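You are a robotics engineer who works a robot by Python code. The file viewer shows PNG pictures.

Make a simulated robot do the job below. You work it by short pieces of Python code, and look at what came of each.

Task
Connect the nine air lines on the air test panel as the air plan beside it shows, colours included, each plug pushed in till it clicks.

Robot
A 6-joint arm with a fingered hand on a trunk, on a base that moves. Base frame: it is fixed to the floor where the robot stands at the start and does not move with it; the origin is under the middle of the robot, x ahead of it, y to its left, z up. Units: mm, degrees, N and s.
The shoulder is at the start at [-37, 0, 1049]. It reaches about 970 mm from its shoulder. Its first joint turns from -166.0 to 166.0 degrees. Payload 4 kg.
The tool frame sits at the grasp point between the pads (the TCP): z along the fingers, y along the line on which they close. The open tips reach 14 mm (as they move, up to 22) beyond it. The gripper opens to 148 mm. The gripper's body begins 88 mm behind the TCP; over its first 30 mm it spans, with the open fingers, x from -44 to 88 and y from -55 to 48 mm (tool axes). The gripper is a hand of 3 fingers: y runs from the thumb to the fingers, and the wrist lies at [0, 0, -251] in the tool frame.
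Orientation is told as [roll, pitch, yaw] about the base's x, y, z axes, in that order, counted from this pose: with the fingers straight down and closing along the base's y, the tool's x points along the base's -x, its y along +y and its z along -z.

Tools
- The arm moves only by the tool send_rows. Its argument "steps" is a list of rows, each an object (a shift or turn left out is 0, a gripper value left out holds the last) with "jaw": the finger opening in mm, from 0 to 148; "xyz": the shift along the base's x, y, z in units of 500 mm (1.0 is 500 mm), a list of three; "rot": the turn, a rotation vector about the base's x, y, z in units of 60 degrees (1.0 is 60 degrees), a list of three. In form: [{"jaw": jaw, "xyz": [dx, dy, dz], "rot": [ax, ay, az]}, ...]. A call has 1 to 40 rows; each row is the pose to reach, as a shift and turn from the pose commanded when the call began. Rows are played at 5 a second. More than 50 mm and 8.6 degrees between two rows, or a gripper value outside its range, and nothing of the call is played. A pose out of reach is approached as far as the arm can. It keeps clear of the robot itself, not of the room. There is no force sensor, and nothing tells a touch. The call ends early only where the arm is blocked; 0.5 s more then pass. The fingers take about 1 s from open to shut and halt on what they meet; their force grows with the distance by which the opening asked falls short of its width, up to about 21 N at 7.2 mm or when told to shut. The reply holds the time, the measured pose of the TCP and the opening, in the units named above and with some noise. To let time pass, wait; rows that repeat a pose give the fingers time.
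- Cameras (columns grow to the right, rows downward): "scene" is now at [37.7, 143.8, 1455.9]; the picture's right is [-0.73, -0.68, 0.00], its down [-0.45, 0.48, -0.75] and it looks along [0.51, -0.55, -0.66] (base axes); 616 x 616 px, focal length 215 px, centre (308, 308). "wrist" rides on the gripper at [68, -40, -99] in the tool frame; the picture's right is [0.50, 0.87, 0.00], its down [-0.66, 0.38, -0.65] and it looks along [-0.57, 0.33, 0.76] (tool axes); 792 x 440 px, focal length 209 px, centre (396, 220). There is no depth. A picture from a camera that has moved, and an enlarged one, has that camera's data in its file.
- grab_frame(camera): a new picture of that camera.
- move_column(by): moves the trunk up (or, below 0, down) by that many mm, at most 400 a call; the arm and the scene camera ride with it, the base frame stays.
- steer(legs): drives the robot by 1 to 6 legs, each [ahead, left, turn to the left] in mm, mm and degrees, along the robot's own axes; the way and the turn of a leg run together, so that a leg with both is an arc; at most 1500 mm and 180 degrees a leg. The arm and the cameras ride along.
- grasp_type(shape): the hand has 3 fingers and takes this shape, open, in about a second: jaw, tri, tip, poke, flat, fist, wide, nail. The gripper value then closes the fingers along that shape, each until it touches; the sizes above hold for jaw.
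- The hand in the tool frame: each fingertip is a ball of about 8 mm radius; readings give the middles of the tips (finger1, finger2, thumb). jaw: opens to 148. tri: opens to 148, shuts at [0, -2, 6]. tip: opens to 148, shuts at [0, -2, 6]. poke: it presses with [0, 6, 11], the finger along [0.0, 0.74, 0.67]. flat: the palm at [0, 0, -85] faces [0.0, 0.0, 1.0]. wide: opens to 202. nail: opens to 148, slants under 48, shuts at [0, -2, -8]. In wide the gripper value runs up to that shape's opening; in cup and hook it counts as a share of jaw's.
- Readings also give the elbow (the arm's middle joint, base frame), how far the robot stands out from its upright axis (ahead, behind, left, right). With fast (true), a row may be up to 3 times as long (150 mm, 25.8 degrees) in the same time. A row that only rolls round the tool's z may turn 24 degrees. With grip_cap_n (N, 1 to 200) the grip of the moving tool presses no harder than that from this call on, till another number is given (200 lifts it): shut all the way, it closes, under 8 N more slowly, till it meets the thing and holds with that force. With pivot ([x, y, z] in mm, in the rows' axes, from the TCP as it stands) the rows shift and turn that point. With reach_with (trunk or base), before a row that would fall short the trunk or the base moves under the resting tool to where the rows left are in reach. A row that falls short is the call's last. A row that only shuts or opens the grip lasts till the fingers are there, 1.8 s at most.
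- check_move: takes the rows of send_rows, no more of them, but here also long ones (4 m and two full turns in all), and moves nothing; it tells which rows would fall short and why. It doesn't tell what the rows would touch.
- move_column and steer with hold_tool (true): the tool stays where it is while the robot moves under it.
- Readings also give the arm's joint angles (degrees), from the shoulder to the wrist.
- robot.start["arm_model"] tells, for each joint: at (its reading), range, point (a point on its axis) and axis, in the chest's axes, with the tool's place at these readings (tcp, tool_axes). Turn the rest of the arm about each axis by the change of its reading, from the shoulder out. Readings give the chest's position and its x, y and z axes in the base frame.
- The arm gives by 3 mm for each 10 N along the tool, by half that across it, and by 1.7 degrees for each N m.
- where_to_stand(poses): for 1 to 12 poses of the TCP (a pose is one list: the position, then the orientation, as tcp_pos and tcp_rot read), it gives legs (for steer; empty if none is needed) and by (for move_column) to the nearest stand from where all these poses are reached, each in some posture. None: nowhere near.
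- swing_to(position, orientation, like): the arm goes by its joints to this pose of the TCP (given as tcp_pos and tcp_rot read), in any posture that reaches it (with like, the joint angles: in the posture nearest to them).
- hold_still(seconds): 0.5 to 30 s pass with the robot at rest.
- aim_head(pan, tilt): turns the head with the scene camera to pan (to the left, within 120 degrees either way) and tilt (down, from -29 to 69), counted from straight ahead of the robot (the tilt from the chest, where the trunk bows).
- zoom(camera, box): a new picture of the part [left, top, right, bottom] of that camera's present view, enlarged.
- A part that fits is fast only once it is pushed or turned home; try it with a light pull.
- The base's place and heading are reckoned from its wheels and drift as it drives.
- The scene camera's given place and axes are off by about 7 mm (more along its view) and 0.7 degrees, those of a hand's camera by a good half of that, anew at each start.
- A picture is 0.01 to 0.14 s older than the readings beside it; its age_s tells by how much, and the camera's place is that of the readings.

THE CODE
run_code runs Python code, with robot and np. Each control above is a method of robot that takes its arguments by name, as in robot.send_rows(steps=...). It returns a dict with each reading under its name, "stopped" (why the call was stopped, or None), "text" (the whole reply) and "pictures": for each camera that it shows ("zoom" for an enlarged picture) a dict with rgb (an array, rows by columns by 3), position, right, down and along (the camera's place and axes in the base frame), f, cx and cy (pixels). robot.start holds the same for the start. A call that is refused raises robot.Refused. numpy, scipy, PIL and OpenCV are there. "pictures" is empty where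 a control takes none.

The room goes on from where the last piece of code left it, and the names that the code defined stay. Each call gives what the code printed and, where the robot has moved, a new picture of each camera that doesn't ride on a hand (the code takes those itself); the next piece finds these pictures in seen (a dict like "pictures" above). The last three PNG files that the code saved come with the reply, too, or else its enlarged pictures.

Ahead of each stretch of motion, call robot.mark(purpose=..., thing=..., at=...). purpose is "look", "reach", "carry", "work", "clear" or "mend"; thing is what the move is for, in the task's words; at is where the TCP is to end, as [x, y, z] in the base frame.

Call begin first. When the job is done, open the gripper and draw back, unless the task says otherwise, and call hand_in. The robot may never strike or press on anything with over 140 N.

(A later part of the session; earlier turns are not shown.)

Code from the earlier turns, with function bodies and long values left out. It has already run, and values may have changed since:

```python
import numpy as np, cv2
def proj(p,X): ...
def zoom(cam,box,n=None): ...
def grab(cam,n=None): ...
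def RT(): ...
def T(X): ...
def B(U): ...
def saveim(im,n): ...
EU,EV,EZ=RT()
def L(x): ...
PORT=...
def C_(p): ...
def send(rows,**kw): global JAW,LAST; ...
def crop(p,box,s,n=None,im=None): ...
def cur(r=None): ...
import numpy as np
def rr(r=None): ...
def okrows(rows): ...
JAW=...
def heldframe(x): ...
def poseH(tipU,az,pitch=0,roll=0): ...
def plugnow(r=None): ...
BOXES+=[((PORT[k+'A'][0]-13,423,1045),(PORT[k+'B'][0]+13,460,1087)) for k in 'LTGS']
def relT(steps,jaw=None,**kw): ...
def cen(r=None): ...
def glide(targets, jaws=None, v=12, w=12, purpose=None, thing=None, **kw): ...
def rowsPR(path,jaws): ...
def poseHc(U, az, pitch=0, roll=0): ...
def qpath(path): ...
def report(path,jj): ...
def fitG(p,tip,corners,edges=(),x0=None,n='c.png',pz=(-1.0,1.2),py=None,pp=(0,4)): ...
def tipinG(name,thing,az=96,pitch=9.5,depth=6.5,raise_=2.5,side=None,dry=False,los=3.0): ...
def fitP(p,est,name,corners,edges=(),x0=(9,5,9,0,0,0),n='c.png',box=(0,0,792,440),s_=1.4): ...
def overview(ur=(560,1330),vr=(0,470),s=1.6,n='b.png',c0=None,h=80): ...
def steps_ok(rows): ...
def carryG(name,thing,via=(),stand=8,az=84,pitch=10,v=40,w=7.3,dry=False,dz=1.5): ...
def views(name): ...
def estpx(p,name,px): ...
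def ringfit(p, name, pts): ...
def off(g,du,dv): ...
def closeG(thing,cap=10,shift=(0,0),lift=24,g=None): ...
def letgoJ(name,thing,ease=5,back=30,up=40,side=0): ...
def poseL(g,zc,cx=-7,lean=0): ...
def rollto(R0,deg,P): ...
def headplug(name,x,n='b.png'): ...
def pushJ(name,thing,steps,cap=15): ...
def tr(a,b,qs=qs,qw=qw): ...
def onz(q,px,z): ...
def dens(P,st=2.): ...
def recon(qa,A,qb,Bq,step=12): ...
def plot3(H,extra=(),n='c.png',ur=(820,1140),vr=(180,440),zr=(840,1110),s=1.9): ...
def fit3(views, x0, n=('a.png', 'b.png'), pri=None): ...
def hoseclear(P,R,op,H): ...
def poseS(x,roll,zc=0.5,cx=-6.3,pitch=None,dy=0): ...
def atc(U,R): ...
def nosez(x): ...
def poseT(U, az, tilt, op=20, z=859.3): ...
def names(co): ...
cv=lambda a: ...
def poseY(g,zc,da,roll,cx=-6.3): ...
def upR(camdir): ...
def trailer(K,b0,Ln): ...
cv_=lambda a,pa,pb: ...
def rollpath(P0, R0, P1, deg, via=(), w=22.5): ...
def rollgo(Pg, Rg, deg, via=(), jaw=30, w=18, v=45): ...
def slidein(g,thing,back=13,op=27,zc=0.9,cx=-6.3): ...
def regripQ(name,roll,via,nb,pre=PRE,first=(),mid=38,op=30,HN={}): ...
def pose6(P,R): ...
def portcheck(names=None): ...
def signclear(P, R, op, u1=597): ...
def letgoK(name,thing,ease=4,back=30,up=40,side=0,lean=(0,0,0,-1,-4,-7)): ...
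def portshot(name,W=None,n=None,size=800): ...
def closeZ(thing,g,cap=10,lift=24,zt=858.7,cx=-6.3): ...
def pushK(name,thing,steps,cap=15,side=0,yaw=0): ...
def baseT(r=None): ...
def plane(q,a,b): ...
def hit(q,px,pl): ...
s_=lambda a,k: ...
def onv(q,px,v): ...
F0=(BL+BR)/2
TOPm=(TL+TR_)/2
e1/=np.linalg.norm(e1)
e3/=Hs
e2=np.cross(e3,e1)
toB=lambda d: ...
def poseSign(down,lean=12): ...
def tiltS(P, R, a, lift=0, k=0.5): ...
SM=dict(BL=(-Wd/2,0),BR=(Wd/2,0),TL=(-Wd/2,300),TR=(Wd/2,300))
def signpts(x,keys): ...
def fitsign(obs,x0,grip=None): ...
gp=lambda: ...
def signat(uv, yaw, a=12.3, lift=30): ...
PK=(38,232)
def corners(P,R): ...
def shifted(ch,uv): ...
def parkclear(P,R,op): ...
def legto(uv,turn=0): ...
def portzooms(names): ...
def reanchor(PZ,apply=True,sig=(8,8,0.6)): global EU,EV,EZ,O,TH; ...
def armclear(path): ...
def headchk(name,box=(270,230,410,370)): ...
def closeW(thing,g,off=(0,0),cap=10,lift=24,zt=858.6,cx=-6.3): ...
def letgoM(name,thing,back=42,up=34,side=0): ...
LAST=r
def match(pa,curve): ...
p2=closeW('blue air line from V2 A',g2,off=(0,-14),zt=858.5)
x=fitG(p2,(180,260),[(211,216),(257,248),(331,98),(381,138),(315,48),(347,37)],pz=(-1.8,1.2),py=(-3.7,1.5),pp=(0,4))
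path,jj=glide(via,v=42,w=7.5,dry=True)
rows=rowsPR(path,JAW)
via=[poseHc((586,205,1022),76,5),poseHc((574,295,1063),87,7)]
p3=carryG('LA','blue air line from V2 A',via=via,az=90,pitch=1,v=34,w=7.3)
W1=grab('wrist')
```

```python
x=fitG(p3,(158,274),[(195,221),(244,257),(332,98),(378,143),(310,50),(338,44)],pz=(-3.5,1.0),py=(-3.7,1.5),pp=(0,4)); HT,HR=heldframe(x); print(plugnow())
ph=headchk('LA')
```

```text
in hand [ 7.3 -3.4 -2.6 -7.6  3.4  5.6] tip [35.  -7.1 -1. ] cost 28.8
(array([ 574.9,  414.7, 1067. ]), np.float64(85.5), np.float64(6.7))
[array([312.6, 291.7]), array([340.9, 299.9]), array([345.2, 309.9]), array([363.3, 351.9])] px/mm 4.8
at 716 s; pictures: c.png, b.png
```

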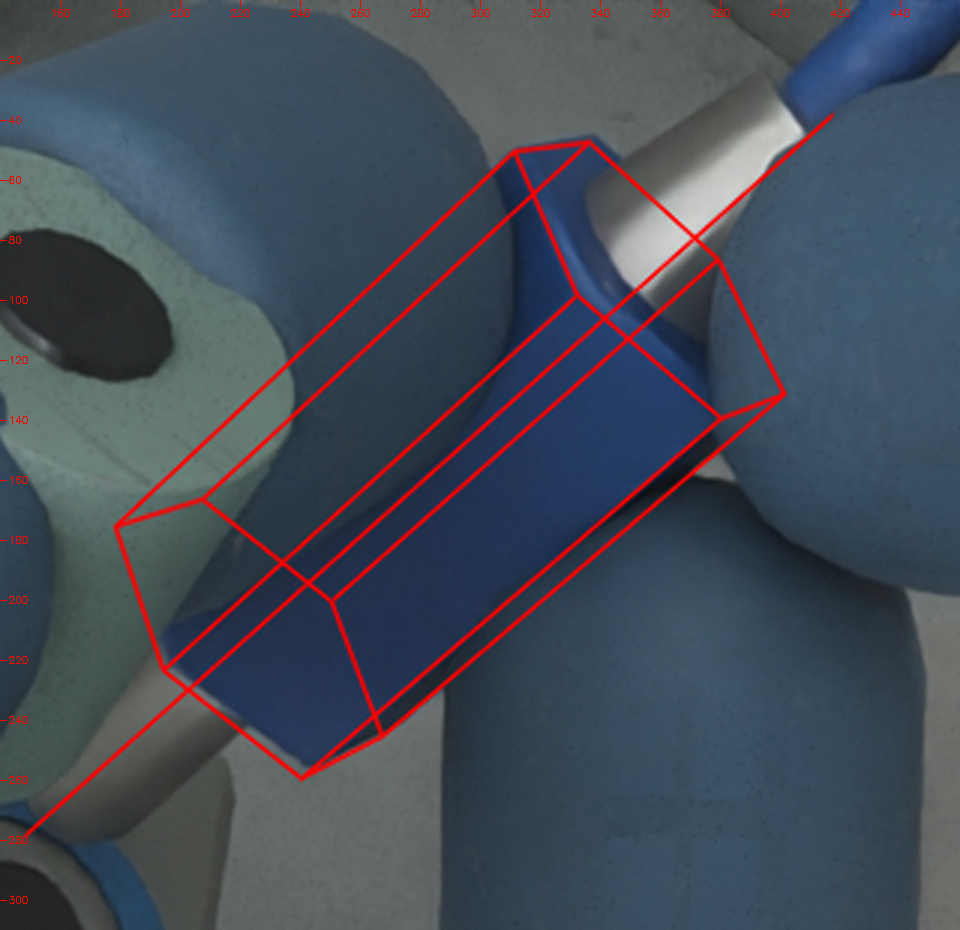

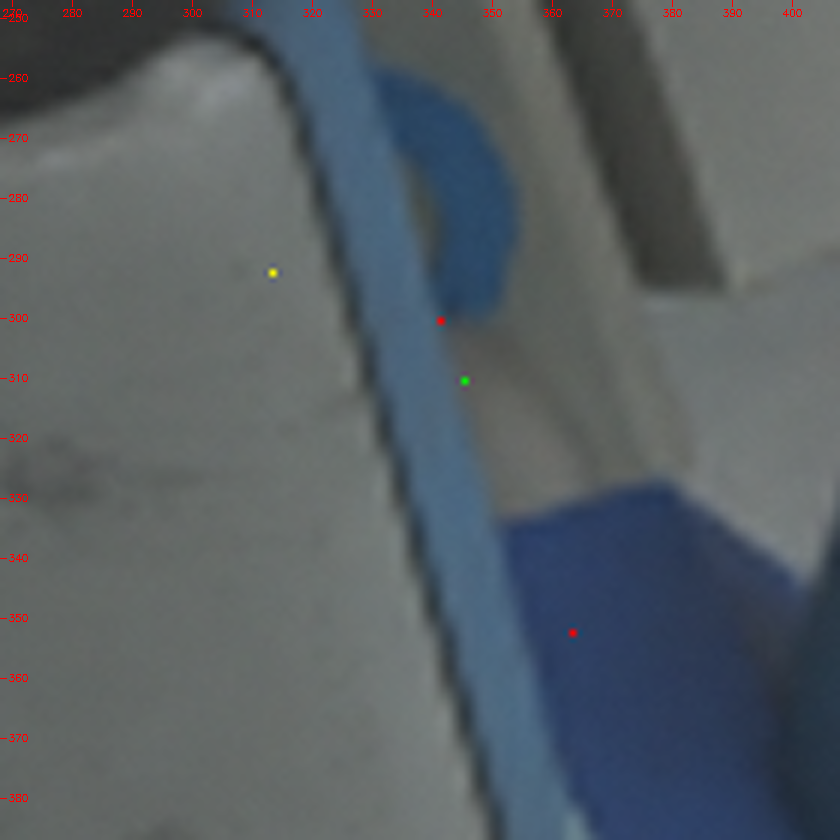

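```python
x=fitG(p3,(158,274),[(195,221),(244,257),(332,98),(378,143),(310,50),(338,44)],pz=(-3.9,0.3),py=(-3.2,1.0),pp=(0,3)); HT,HR=heldframe(x); print(plugnow())
tipinG('LA','blue air line from V2 A',az=90,pitch=5,depth=6.5,raise_=1.0)
pw=views('LA')
```

```text
in hand [ 8.  -3.  -3.7 -7.9  4.1  5.6] tip [35.7 -6.9 -1.7] cost 30.5
(array([ 574.6,  415.4, 1066.3]), np.float64(85.2), np.float64(7.4))
sight [-0.3  0.6 -0.7] (np.float64(4.8), np.float64(4.7), np.float64(22.2)) from [ 3.5 -6.4  0.6]
stop None t 718.2 cen [ 567.1  389.1 1071. ] op 12.6 q [-12, 35, 0, 72, -1, 67, -94]
('r', array([12.9, 10.4, 14.3]), 'z', array([5. , 2.6, 5.3]), 'op', 12.6) (array([ 569.1,  425.4, 1069. ]), np.float64(89.6), np.float64(4.9))
at 718 s; pictures: scene, c.png, a.png, b.png
```

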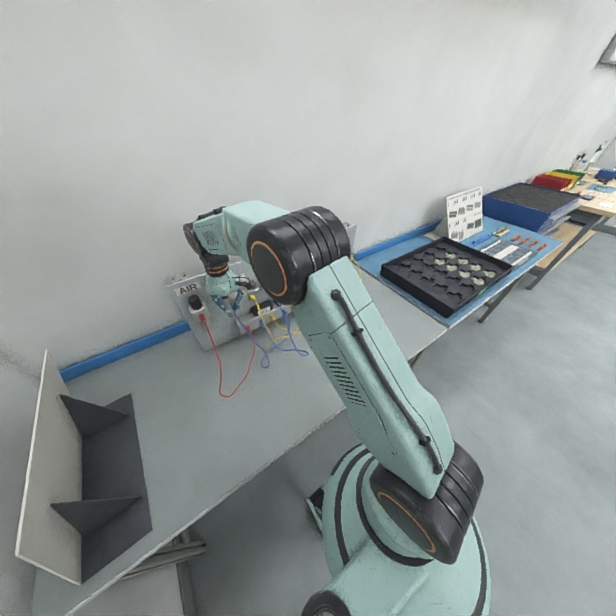

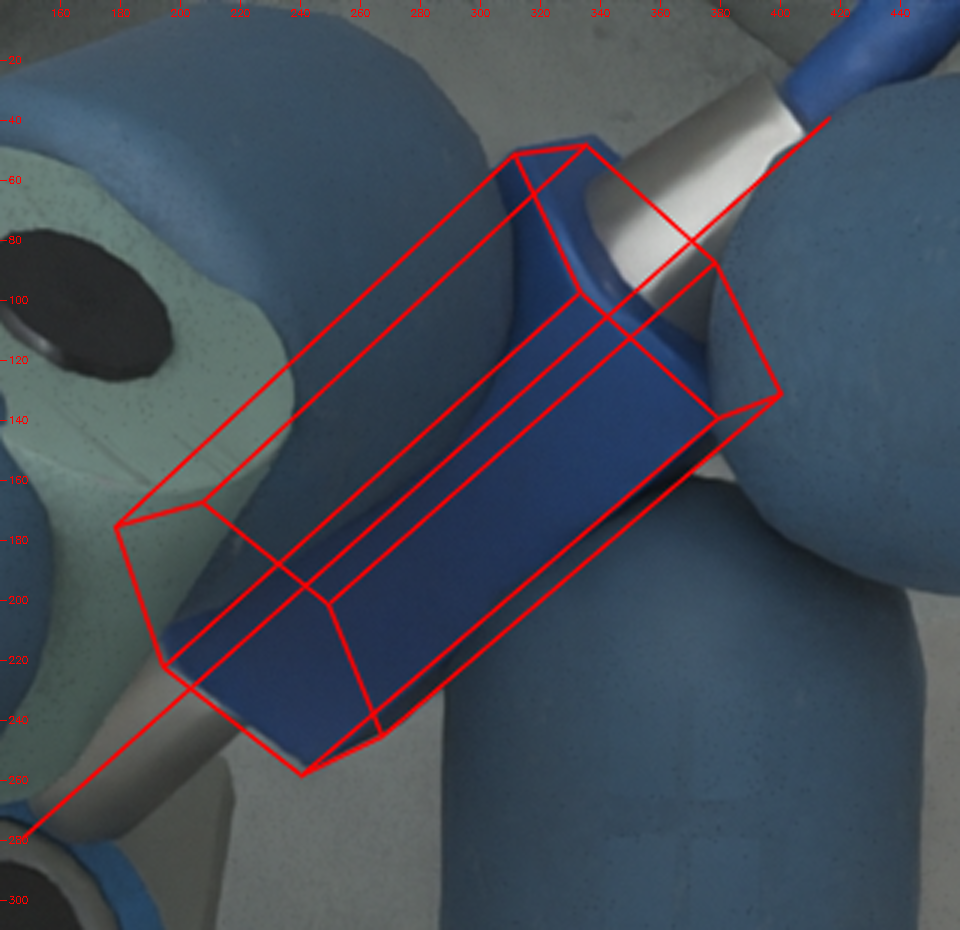

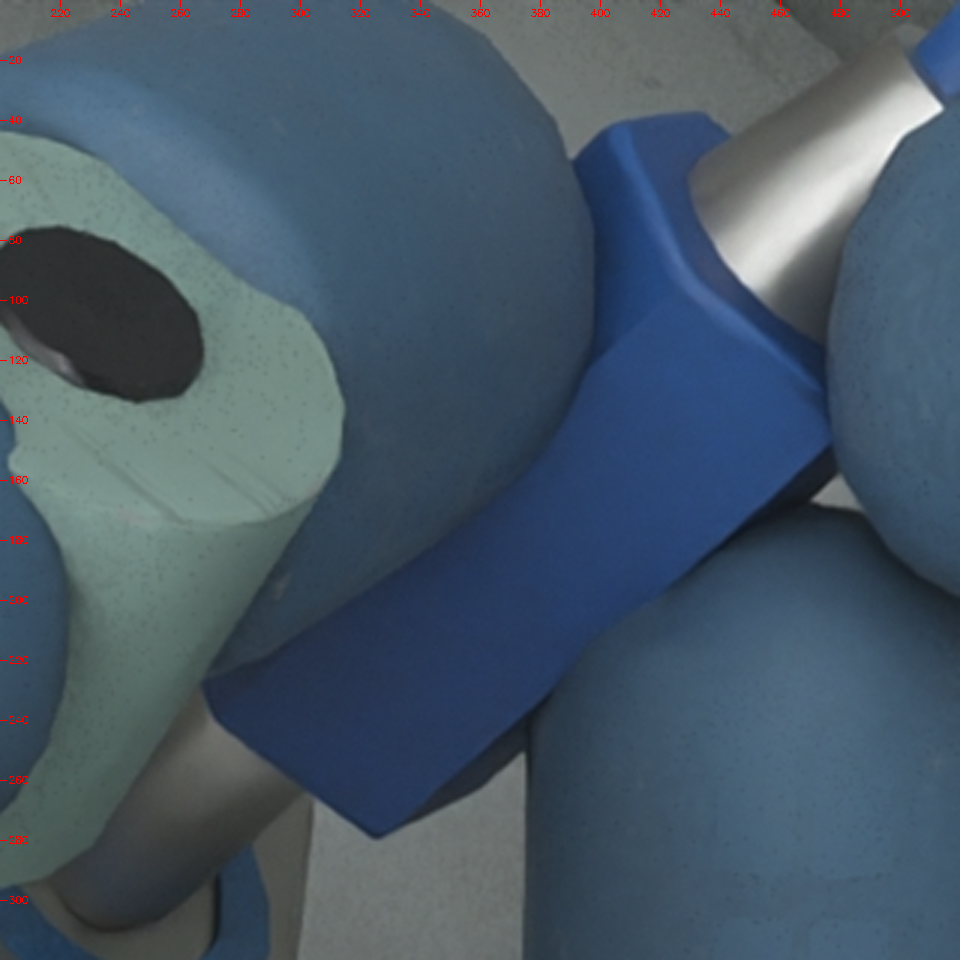

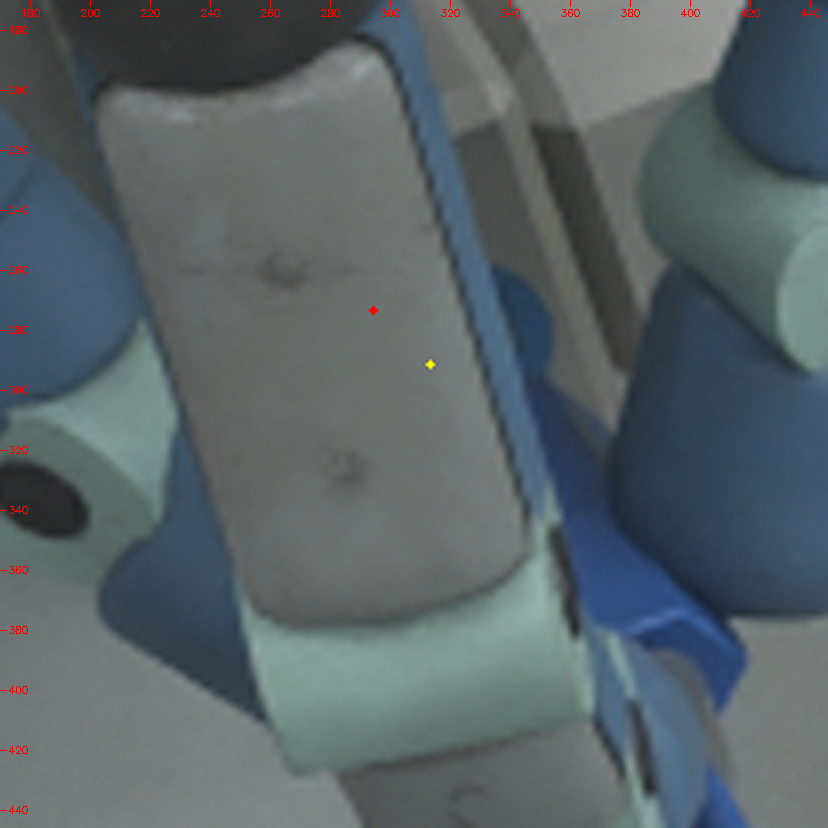

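```python
pw=zoom('wrist',[335,200,445,275]); crop(pw,(150,60,400,290),4,'a.png')
print(pw['cx'],pw['cy'],pw['f'])
```

```text
431.2 117.3 1224.9
at 718 s; pictures: a.png
```

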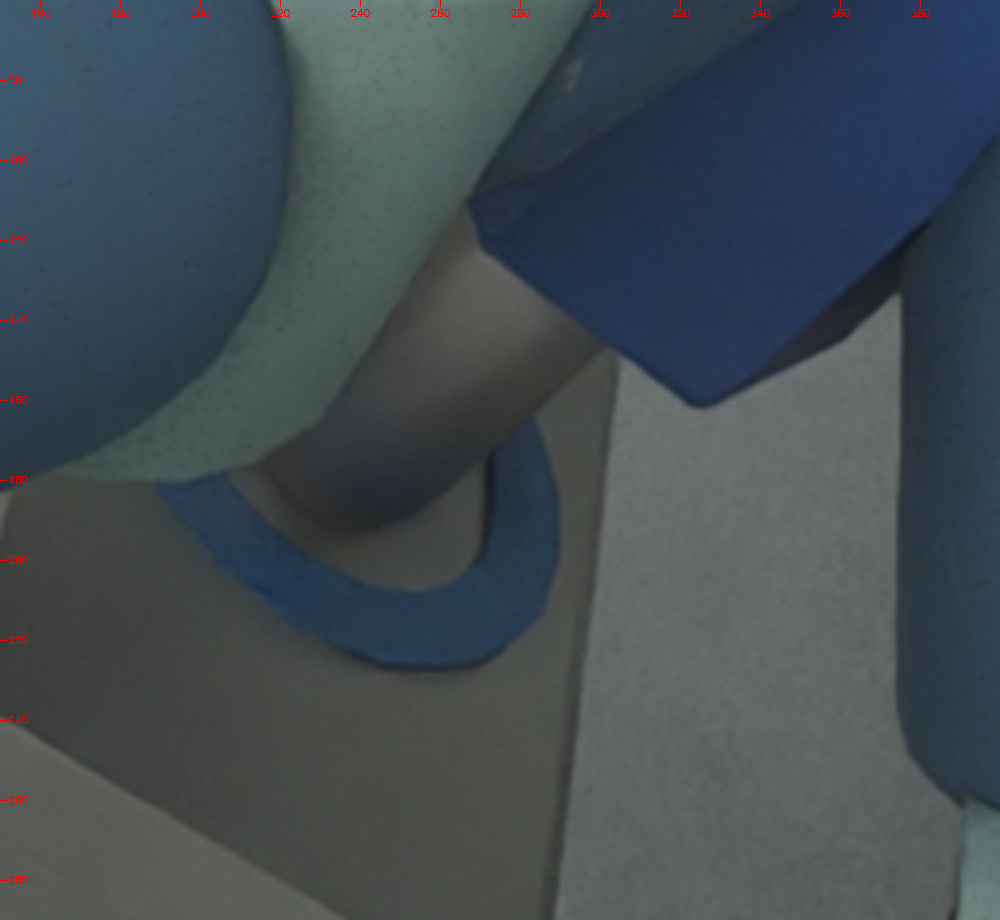

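```python
robot.mark(purpose='work',thing='blue air line from V2 A',at=L(cur()[0]+EV*3-EZ*3)); c0=cen()
relT([(0,-3,-0.6),(0,-4.5,-1.9),(0,-3,-2.1),(0,-1,-2),(0,0.6,-1.8)],3); print((cen()-c0).round(1),rr())
pw=zoom('wrist',[335,180,445,255]); crop(pw,(180,0,540,360),2.6,'a.png')
```

```text
stop None t 719.7 cen [ 566.6  391.1 1069.1] op 13.2 q [-12, 36, 0, 71, -1, 67, -94]
[-0.5  2.1 -1.9] ('r', array([11.3, 10.2, 14.3]), 'z', array([4.8, 3.6, 5.3]), 'op', 13.2)
at 720 s; pictures: scene, a.png
```

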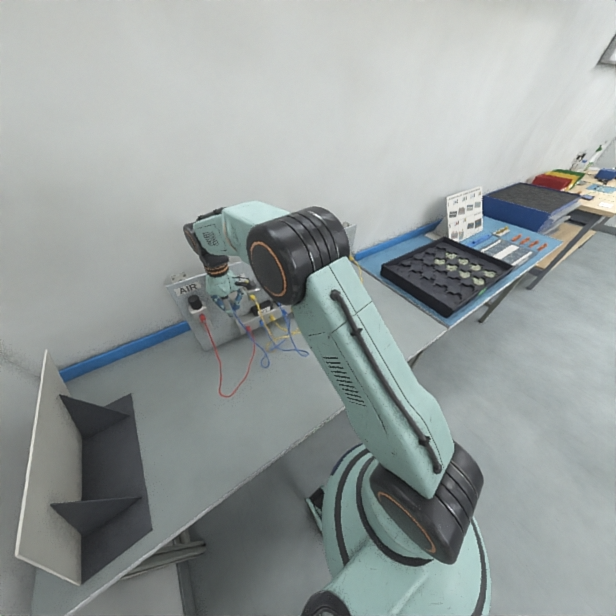

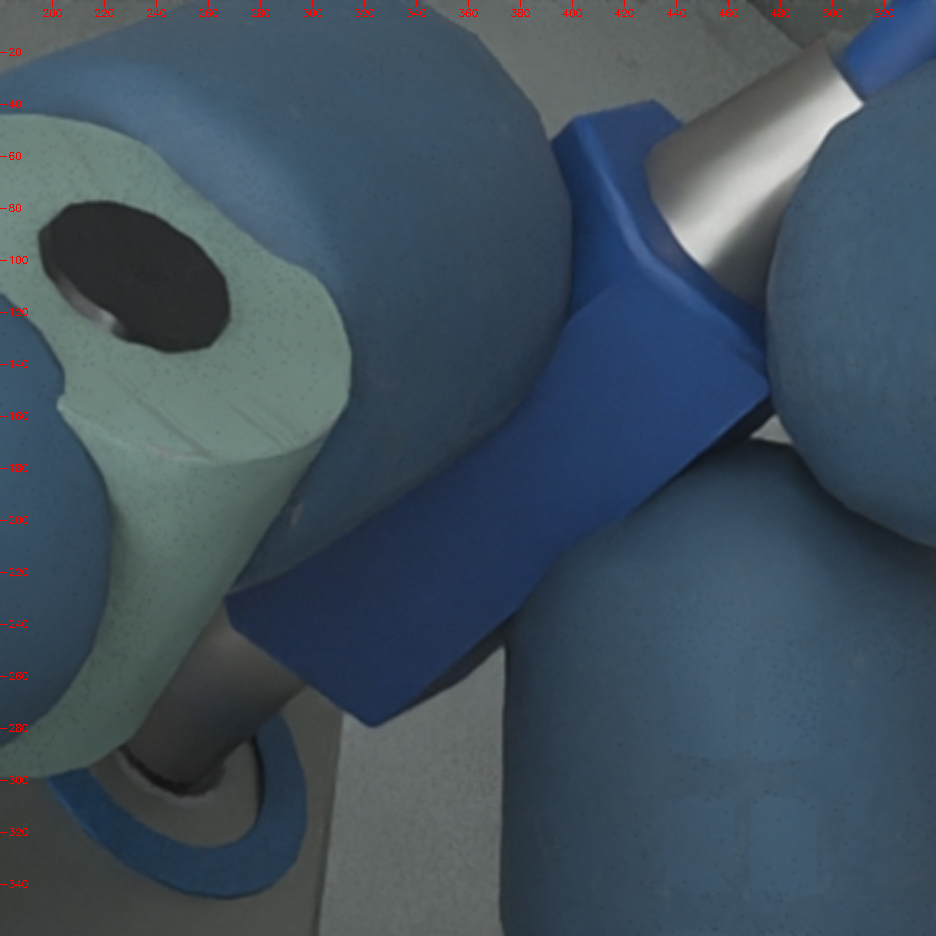

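```python
est=estpx(pw,'LA',(240,280))
xp=fitP(pw,est,'LA',[(270,241),(323,280),(426,103),(476,149),(401,45),(431,39)],box=(180,0,540,340),s_=2.5,x0=(8,0,2,0,0,0))
assert xp[0]<14
pushK('LA','blue plug in LIFT A',[(3,2.5,0.4),(6,6,0.9),(8.5,11,1.3),(10,16,1.4),(10,20,1.2)],cap=15,side=-0.4)
pw=zoom('wrist',[335,180,445,255]); crop(pw,(200,0,520,320),3,'a.png')
```

```text
fix (table axes) [ 2.  -0.3 -1.3] [ 0.  0. -0.] cost 0.8
gap,yaw,pitch,roll,du,dz [11.4  0.8  1.5  4.5 -0.2 -0.2] depth 4.1 cost 6.0 sd [0.3 0.5 0.8]
stop None t 721.2 cen [ 566.5  405.2 1070.2] op 13.2 q [-12, 32, 0, 79, -4, 54, -92]
('r', array([12.2,  9.8, 12.3]), 'z', array([3.6, 3. , 4.8]), 'op', 13.2) [-0.1 14.1  1.1]
at 721 s; pictures: scene, c.png, a.png
```

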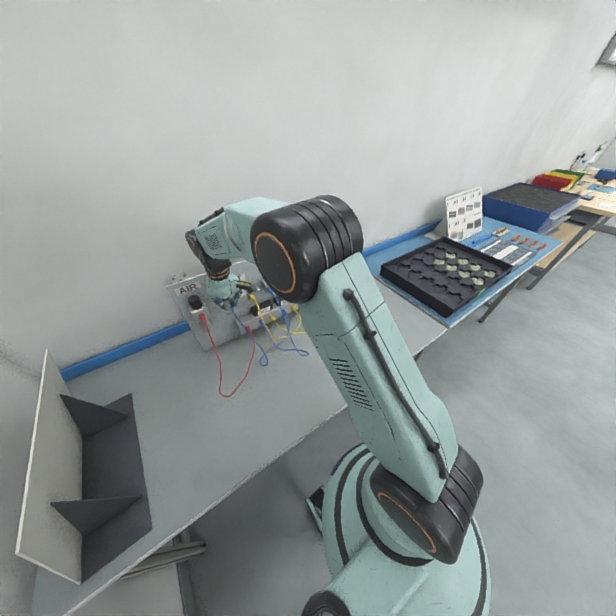

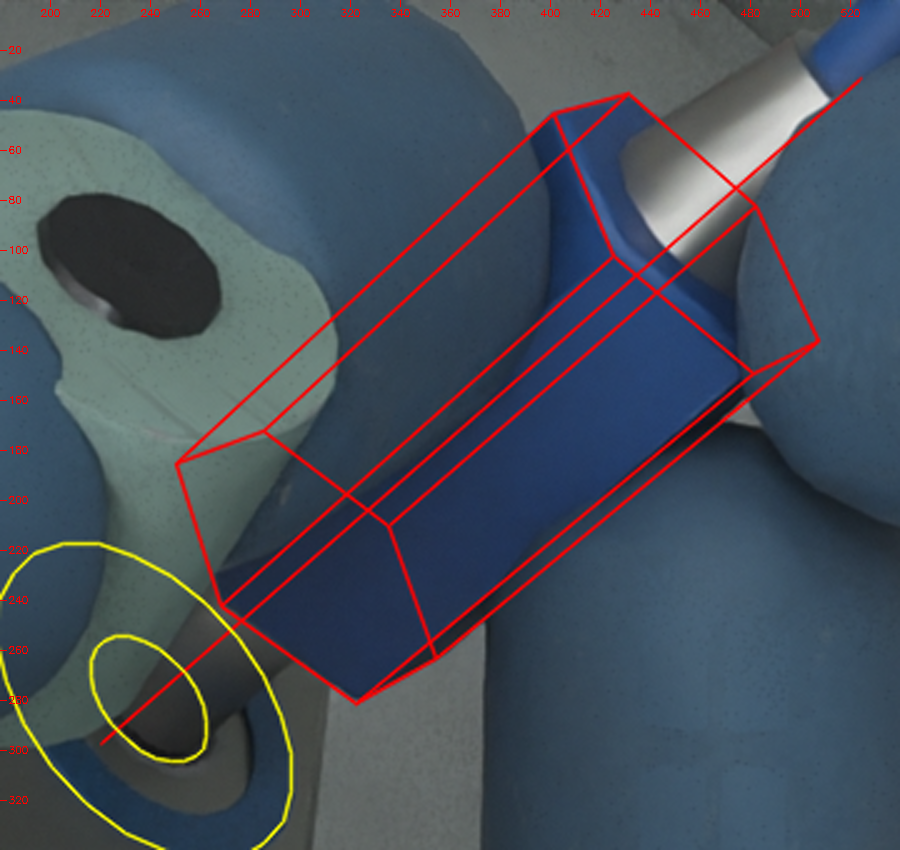

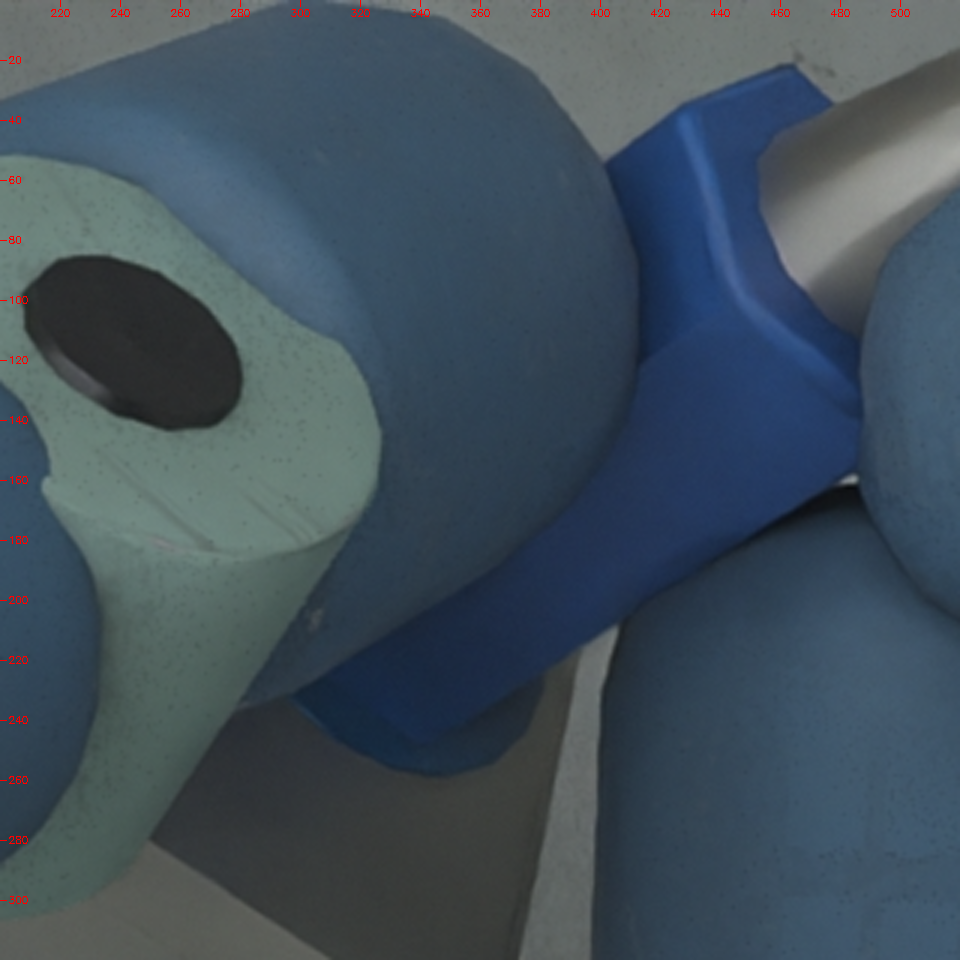

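```python
def enh(p,box,s,n=None):
    im=p['rgb'].astype('f4'); sub=im[box[1]:box[3],box[0]:box[2]]; lo,hi=np.percentile(sub,(1,99),axis=(0,1)); im=np.clip((cv2.GaussianBlur(im,(0,0),0.8)-lo)/(hi-lo)*235+10,0,255).astype('u1'); return crop(p,box,s,n,im=im)
a=enh(pw,(280,180,410,290),4.5)
pushK('LA','blue plug in LIFT A',[(0.2,2,-0.3),(0.3,3.5,-0.6)],cap=15)
pw2=zoom('wrist',[335,180,445,255]); b=enh(pw2,(290,170,420,280),4.5); saveim(np.hstack([a,b]),'a.png')
```

```text
stop None t 721.8 cen [ 567.3  407.7 1071.8] op 13.3 q [-12, 32, 0, 78, -4, 55, -92]
('r', array([14.3,  9.7, 12.3]), 'z', array([3.9, 2.9, 4.8]), 'op', 13.3) [0.7 2.5 1.6]
at 722 s; pictures: scene, a.png
```

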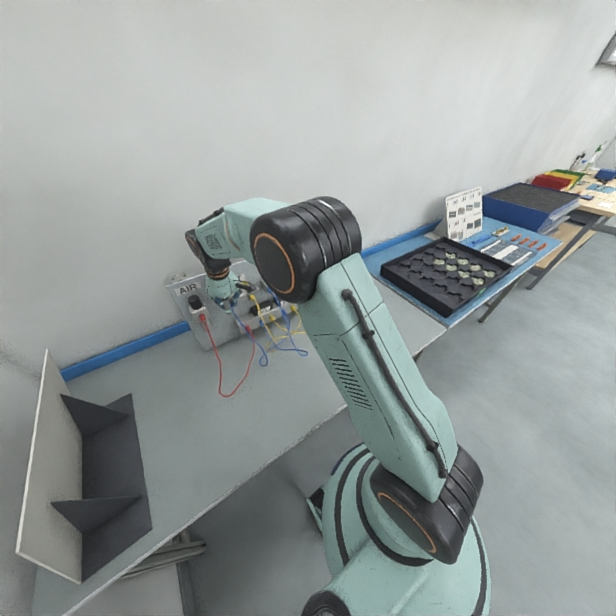

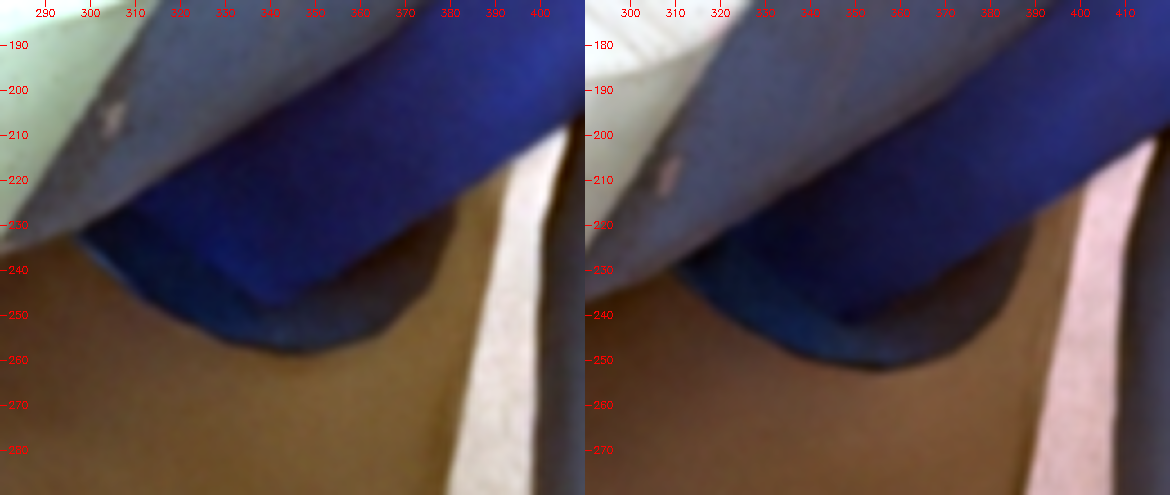

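```python
letgoM('LA','blue plug in LIFT A',back=42,up=40)
W1=grab('wrist'); saveim(cv2.resize(W1['rgb'],None,fx=1.6,fy=1.6,interpolation=cv2.INTER_CUBIC),'c.png')
def shots(names,W=None,n='a.png',size=300,cols=4):
    W=W or grab('wrist'); out=[]; P={}
    for k in names:
        c=proj(C_(W),B(PORT[k]-[0,8,0]))
        if not (5<c[0]<787 and 5<c[1]<435): continue
        p=portshot(k,W); q=C_(p); m=proj(q,B(PORT[k]-[0,5,0])); Xc=B(PORT[k])
        h=max(np.linalg.norm(proj(q,Xc+14*d)-proj(q,Xc)) for d in (EU,EZ,-EU,-EZ)); M=np.array([[size/(2*h),0,size/2-m[0]*size/(2*h)],[0,size/(2*h),size/2-m[1]*size/(2*h)]])
        t=cv2.warpAffine(p['rgb'],M,(size,size),flags=cv2.INTER_CUBIC); d=T(q['position'])-PORT[k]
        cv2.putText(t,'%s %d deg'%(k,np.degrees(np.arccos(-d[1]/np.linalg.norm(d)))),(4,16),0,0.55,(255,255,255),2); out.append(t); P[k]=p
    while len(out)%cols: out.append(np.zeros((size,size,3),'u1'))
    saveim(np.vstack([np.hstack(out[i:i+cols]) for i in range(0,len(out),cols)]),n); return P
PS=shots(['LA','LB','TA','AIR','P','V1A','V1B','V2A'],W1,size=330)
S=grab('scene'); c=proj(C_(S),B([560,300,940])); ps2=zoom('scene',[c[0]-60,c[1]-60,c[0]+60,c[1]+60]); crop(ps2,(0,0,616,616),1.6,'b.png')
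```

```text
[-1.4, 0.3, 2.8, 7.6, 22.7, 34.2]
stop None t 723.5 cen [ 568.2  374.2 1110.2] op 31.1 q [-12, 28, 0, 77, -2, 65, -93]
at 723 s; pictures: scene, c.png, a.png, b.png
```

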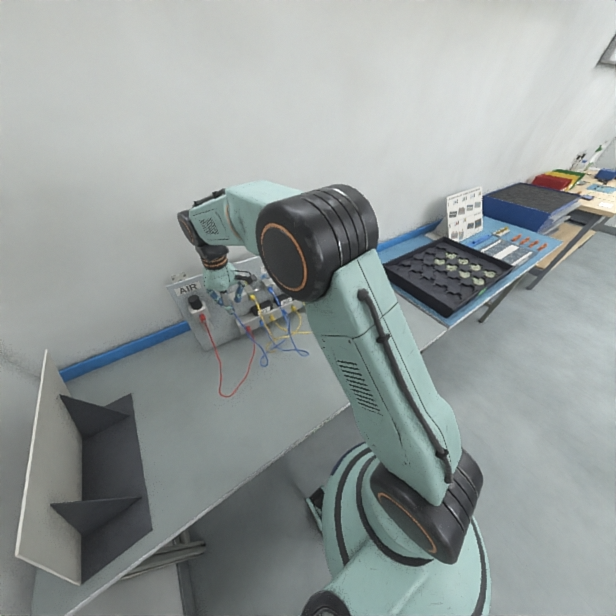

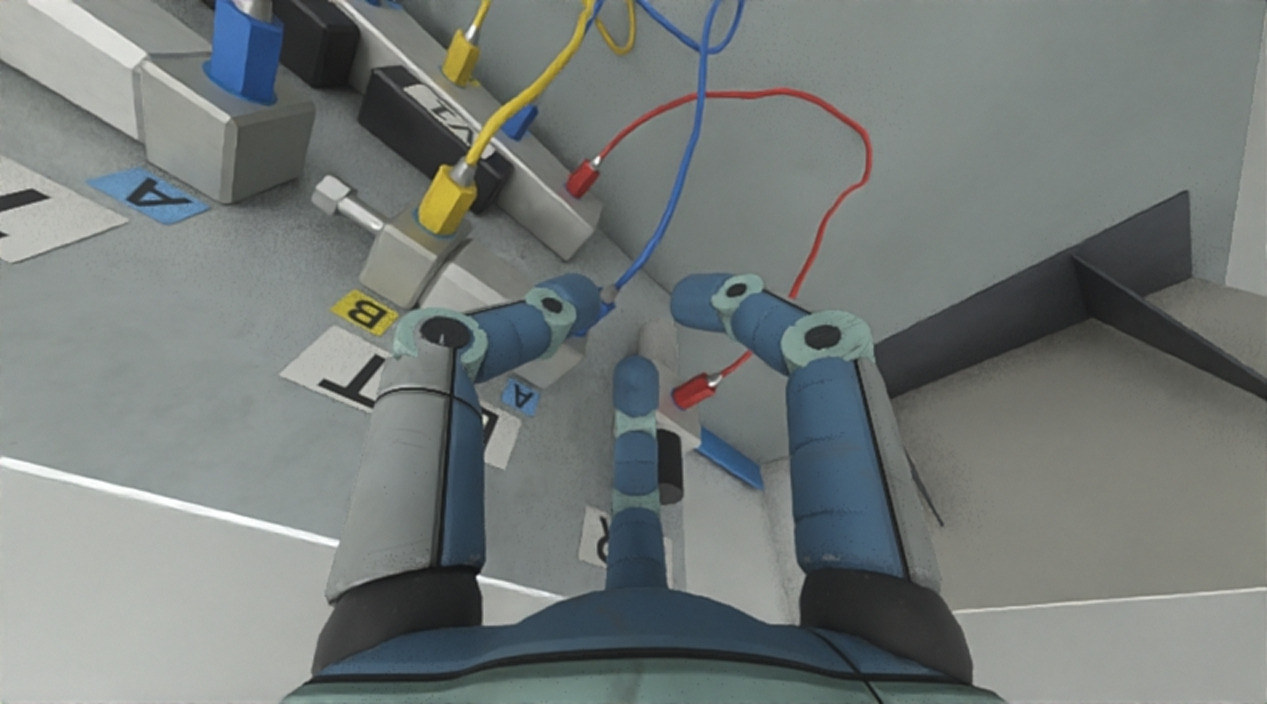

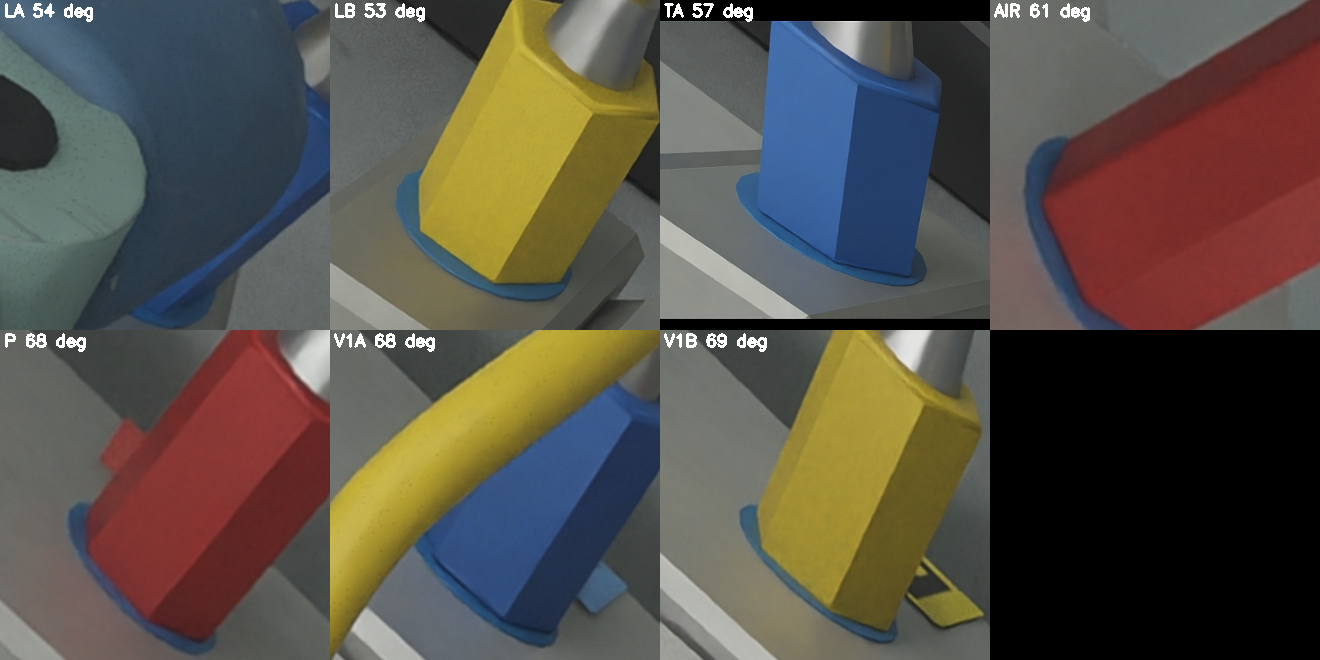

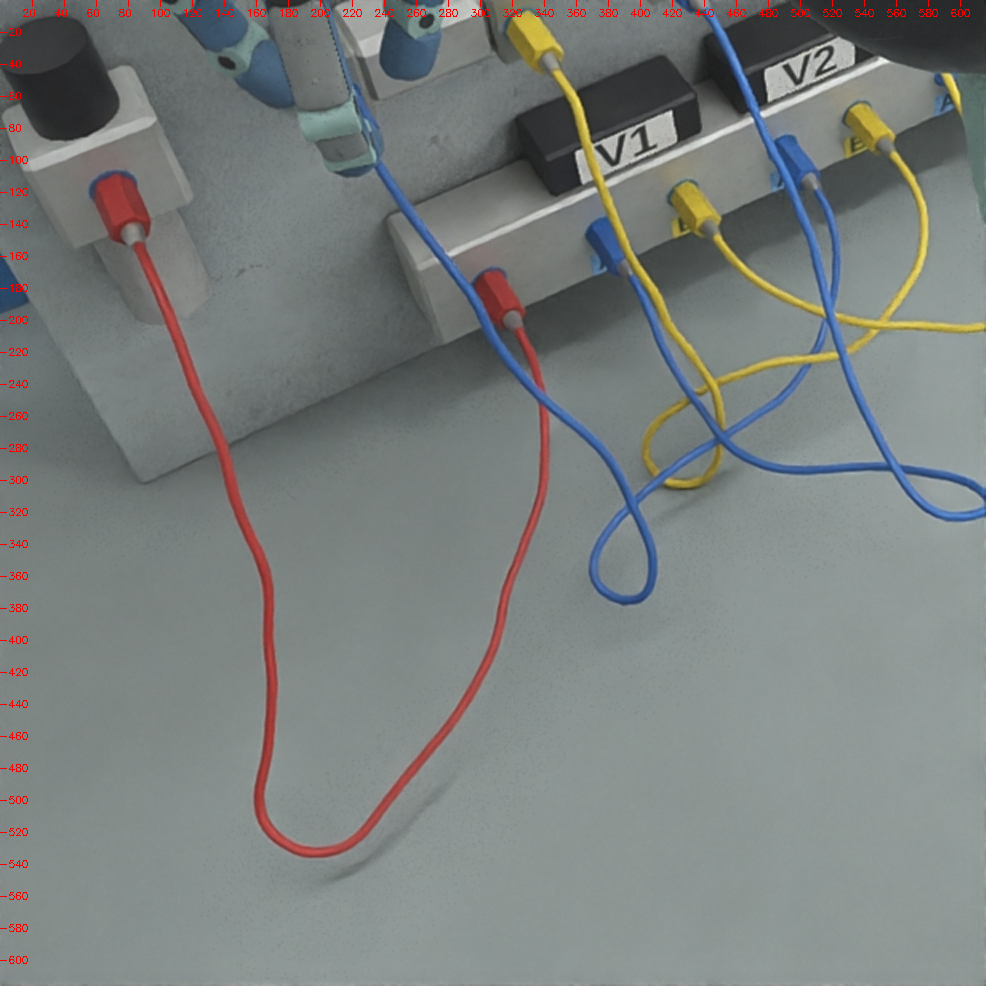

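```python
import inspect
S=grab('scene'); W=grab('wrist')
saveim(cv2.resize(S['rgb'],None,fx=2,fy=2,interpolation=cv2.INTER_CUBIC),'a.png')
saveim(cv2.resize(W['rgb'],None,fx=1.6,fy=1.6,interpolation=cv2.INTER_CUBIC),'b.png')
print(T(S['position']), RT()@S['along'])
print(PK,F0,e1,e2,e3,TOPm); print(BOXES)
print(LAST['text'])
```

```text
[ 506.7 -151.4 1559.9] [ 0.4  0.6 -0.7]
(38, 232) [393.8 264.  853. ] [1. 0. 0.] [-0.   0.9 -0.3] [-0.   0.3  0.9] [ 394.2  368.7 1134.4]
[((575, 423.5, 904), (1040, 460, 954)), ((648.0, 427, 954), (723.0, 460, 990)), ((747.6, 427, 954), (822.6, 460, 990)), ((847.2, 427, 954), (922.2, 460, 990)), ((946.8, 427, 954), (1021.8, 460, 990)), ((435, 459, 850), (1155, 470, 1180)), ((np.float64(558.0554008768971), 423, 1045), (np.float64(663.651324116861), 460, 1087)), ((np.float64(707.370801548883), 423, 1045), (np.float64(813.1206400818219), 460, 1087)), ((np.float64(856.8403116794117), 423, 1045), (np.float64(962.540967260551), 460, 1087)), ((np.float64(1006.2893612023512), 423, 1045), (np.float64(1111.9801551740295), 460, 1087)), ((456, 423, 975), (507, 460, 1092)), ((464, 423, 1092), (499, 458, 1130))]
t: 723.5
tcp_pos: [631.7, -332.2, 1115.2]
tcp_rot: [-1.4, -4.5, -6.9]
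opening: 31.1
shape: jaw
fingertips: [[20.6, 11.9, 6.3], [-19.7, 12.1, 6.3], [0.2, -24.5, 6.3]]
joint angles: [-12.5, 28.3, 0.0, 77.3, -2.4, 64.9, -92.8]
elbow: [283.6, -261.6, 1451.4]
joints allow a turn about the tool's z of: [260.0, -80.0]
trunk travel left (down, up): [-305.0, 11.0]
robot x, y, heading: [57.3, -219.0, -22.9]
stands out: [618.0, 260.0, 361.0, 260.0]
chest position: [21.5, -202.6, 1161.1]
chest axes: [[0.9171, -0.3884, -0.0895], [0.39, 0.9208, -0.0001], [0.0824, -0.0348, 0.996]]
head pan, tilt: [-32.1, 44.9]
at 723 s; pictures: a.png, b.png
```

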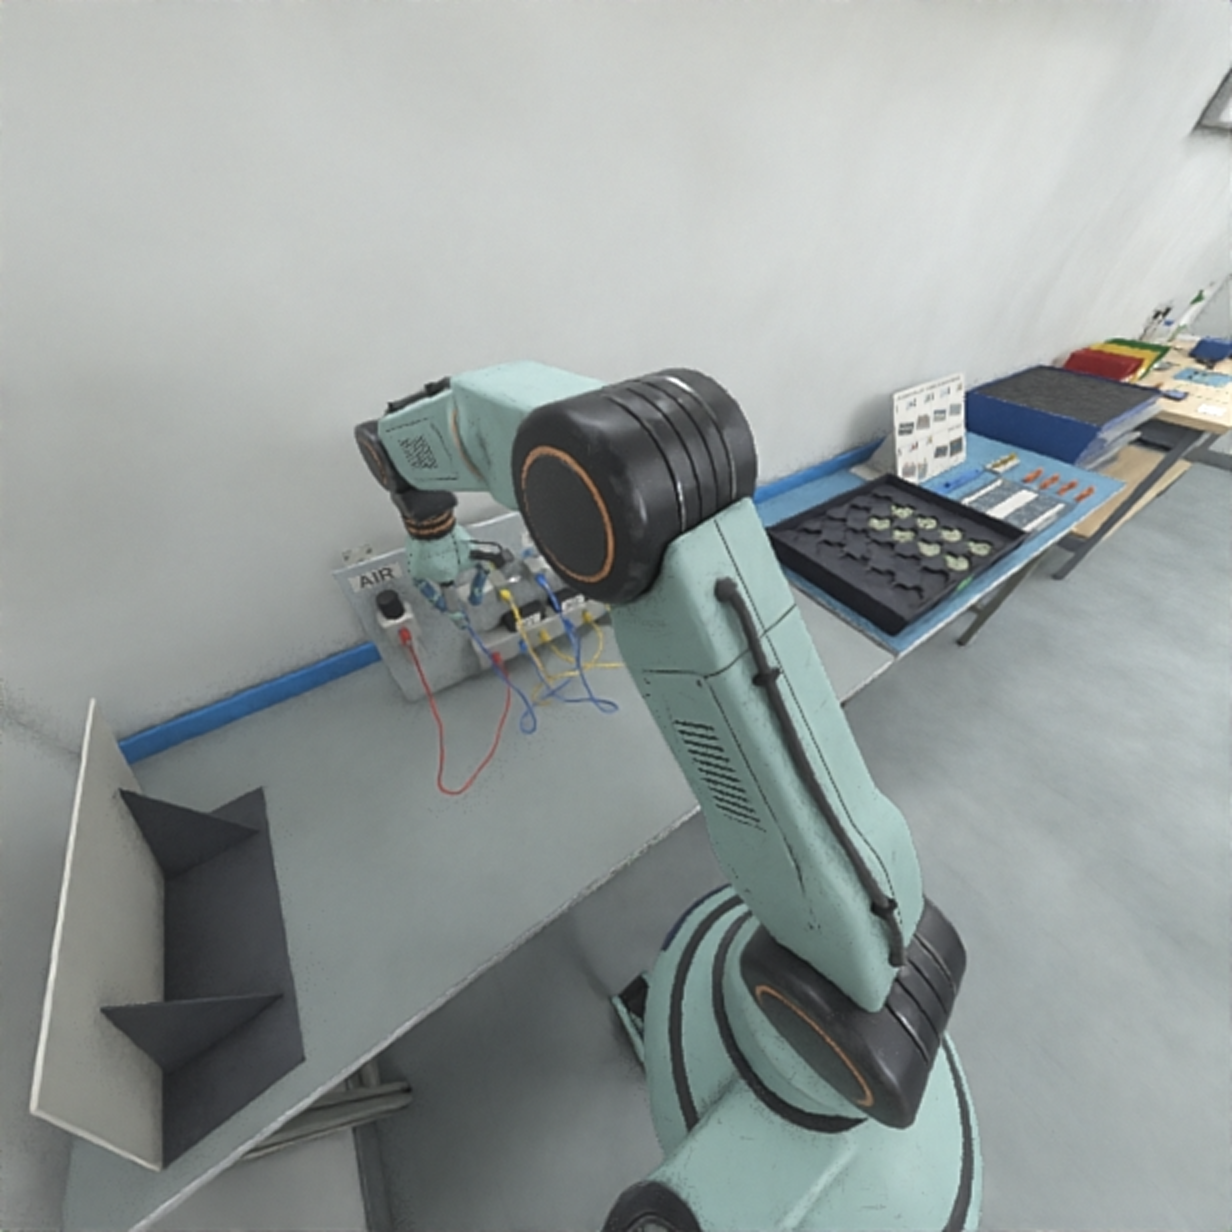

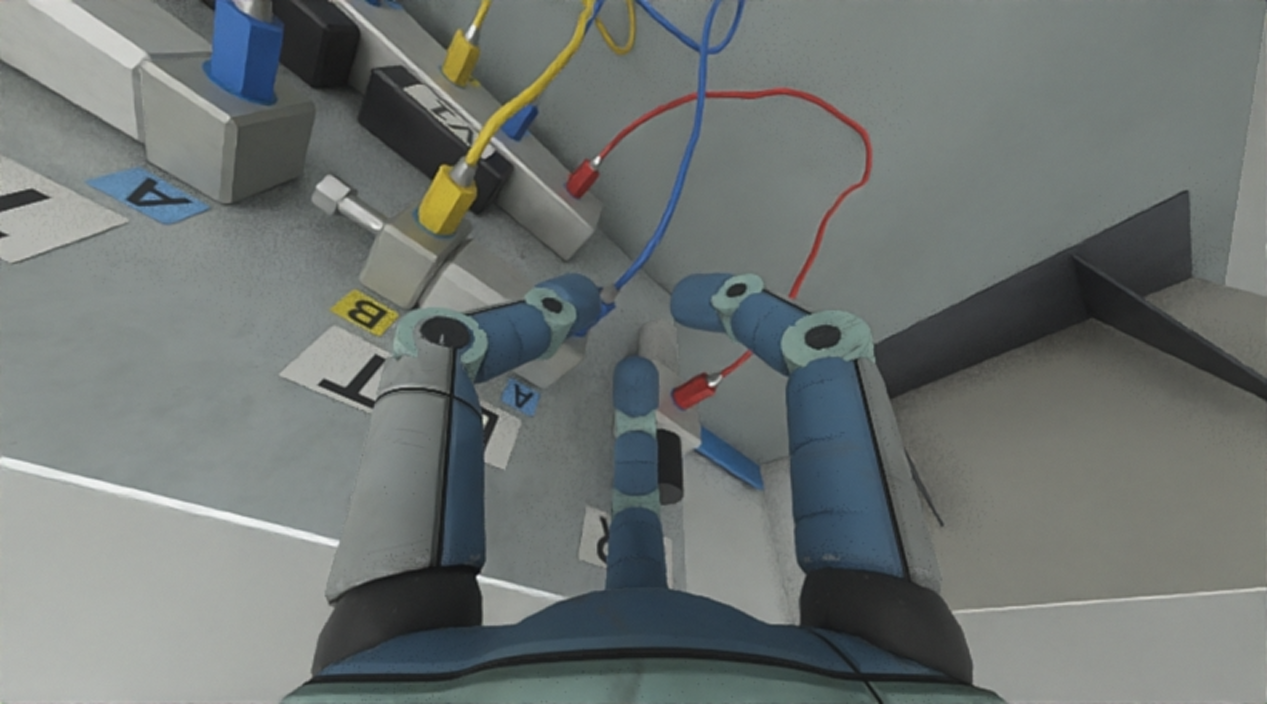

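```python
Z1=zoom('scene',[0,500,116,616],'a.png'); Z2=zoom('scene',[20,325,140,445],'b.png'); Z3=zoom('wrist',[560,90,792,440],'c.png')
print(SM)
x0=np.array([42,232,853,-90,0,20.4])
for k in ['BL','BR','TL','TR']:
    Xk=B(signpts(x0,[k])[0]); print(k,signpts(x0,[k])[0].round(0),[proj(C_(z),Xk).round(0) for z in (Z1,Z2,Z3)])
print([z['rgb'].shape for z in (Z1,Z2,Z3)])
```

```text
{'BL': (-199.5, 0), 'BR': (199.5, 0), 'TL': (-199.5, 300), 'TR': (199.5, 300)}
BL [ 42. 432. 853.] [array([ 424., -432.]), array([307., 480.]), array([450., 217.])]
BR [ 42.  33. 853.] [array([351., 507.]), array([ 237., 1389.]), array([731., 111.])]
TL [ 147.  432. 1134.] [array([ 242., -788.]), array([131., 136.]), array([496., 366.])]
TR [ 147.   33. 1134.] [array([-30., 389.]), array([-132., 1274.]), array([1402.,  296.])]
[(616, 616, 3), (616, 616, 3), (440, 792, 3)]
at 723 s; pictures: a.png, b.png, c.png
```

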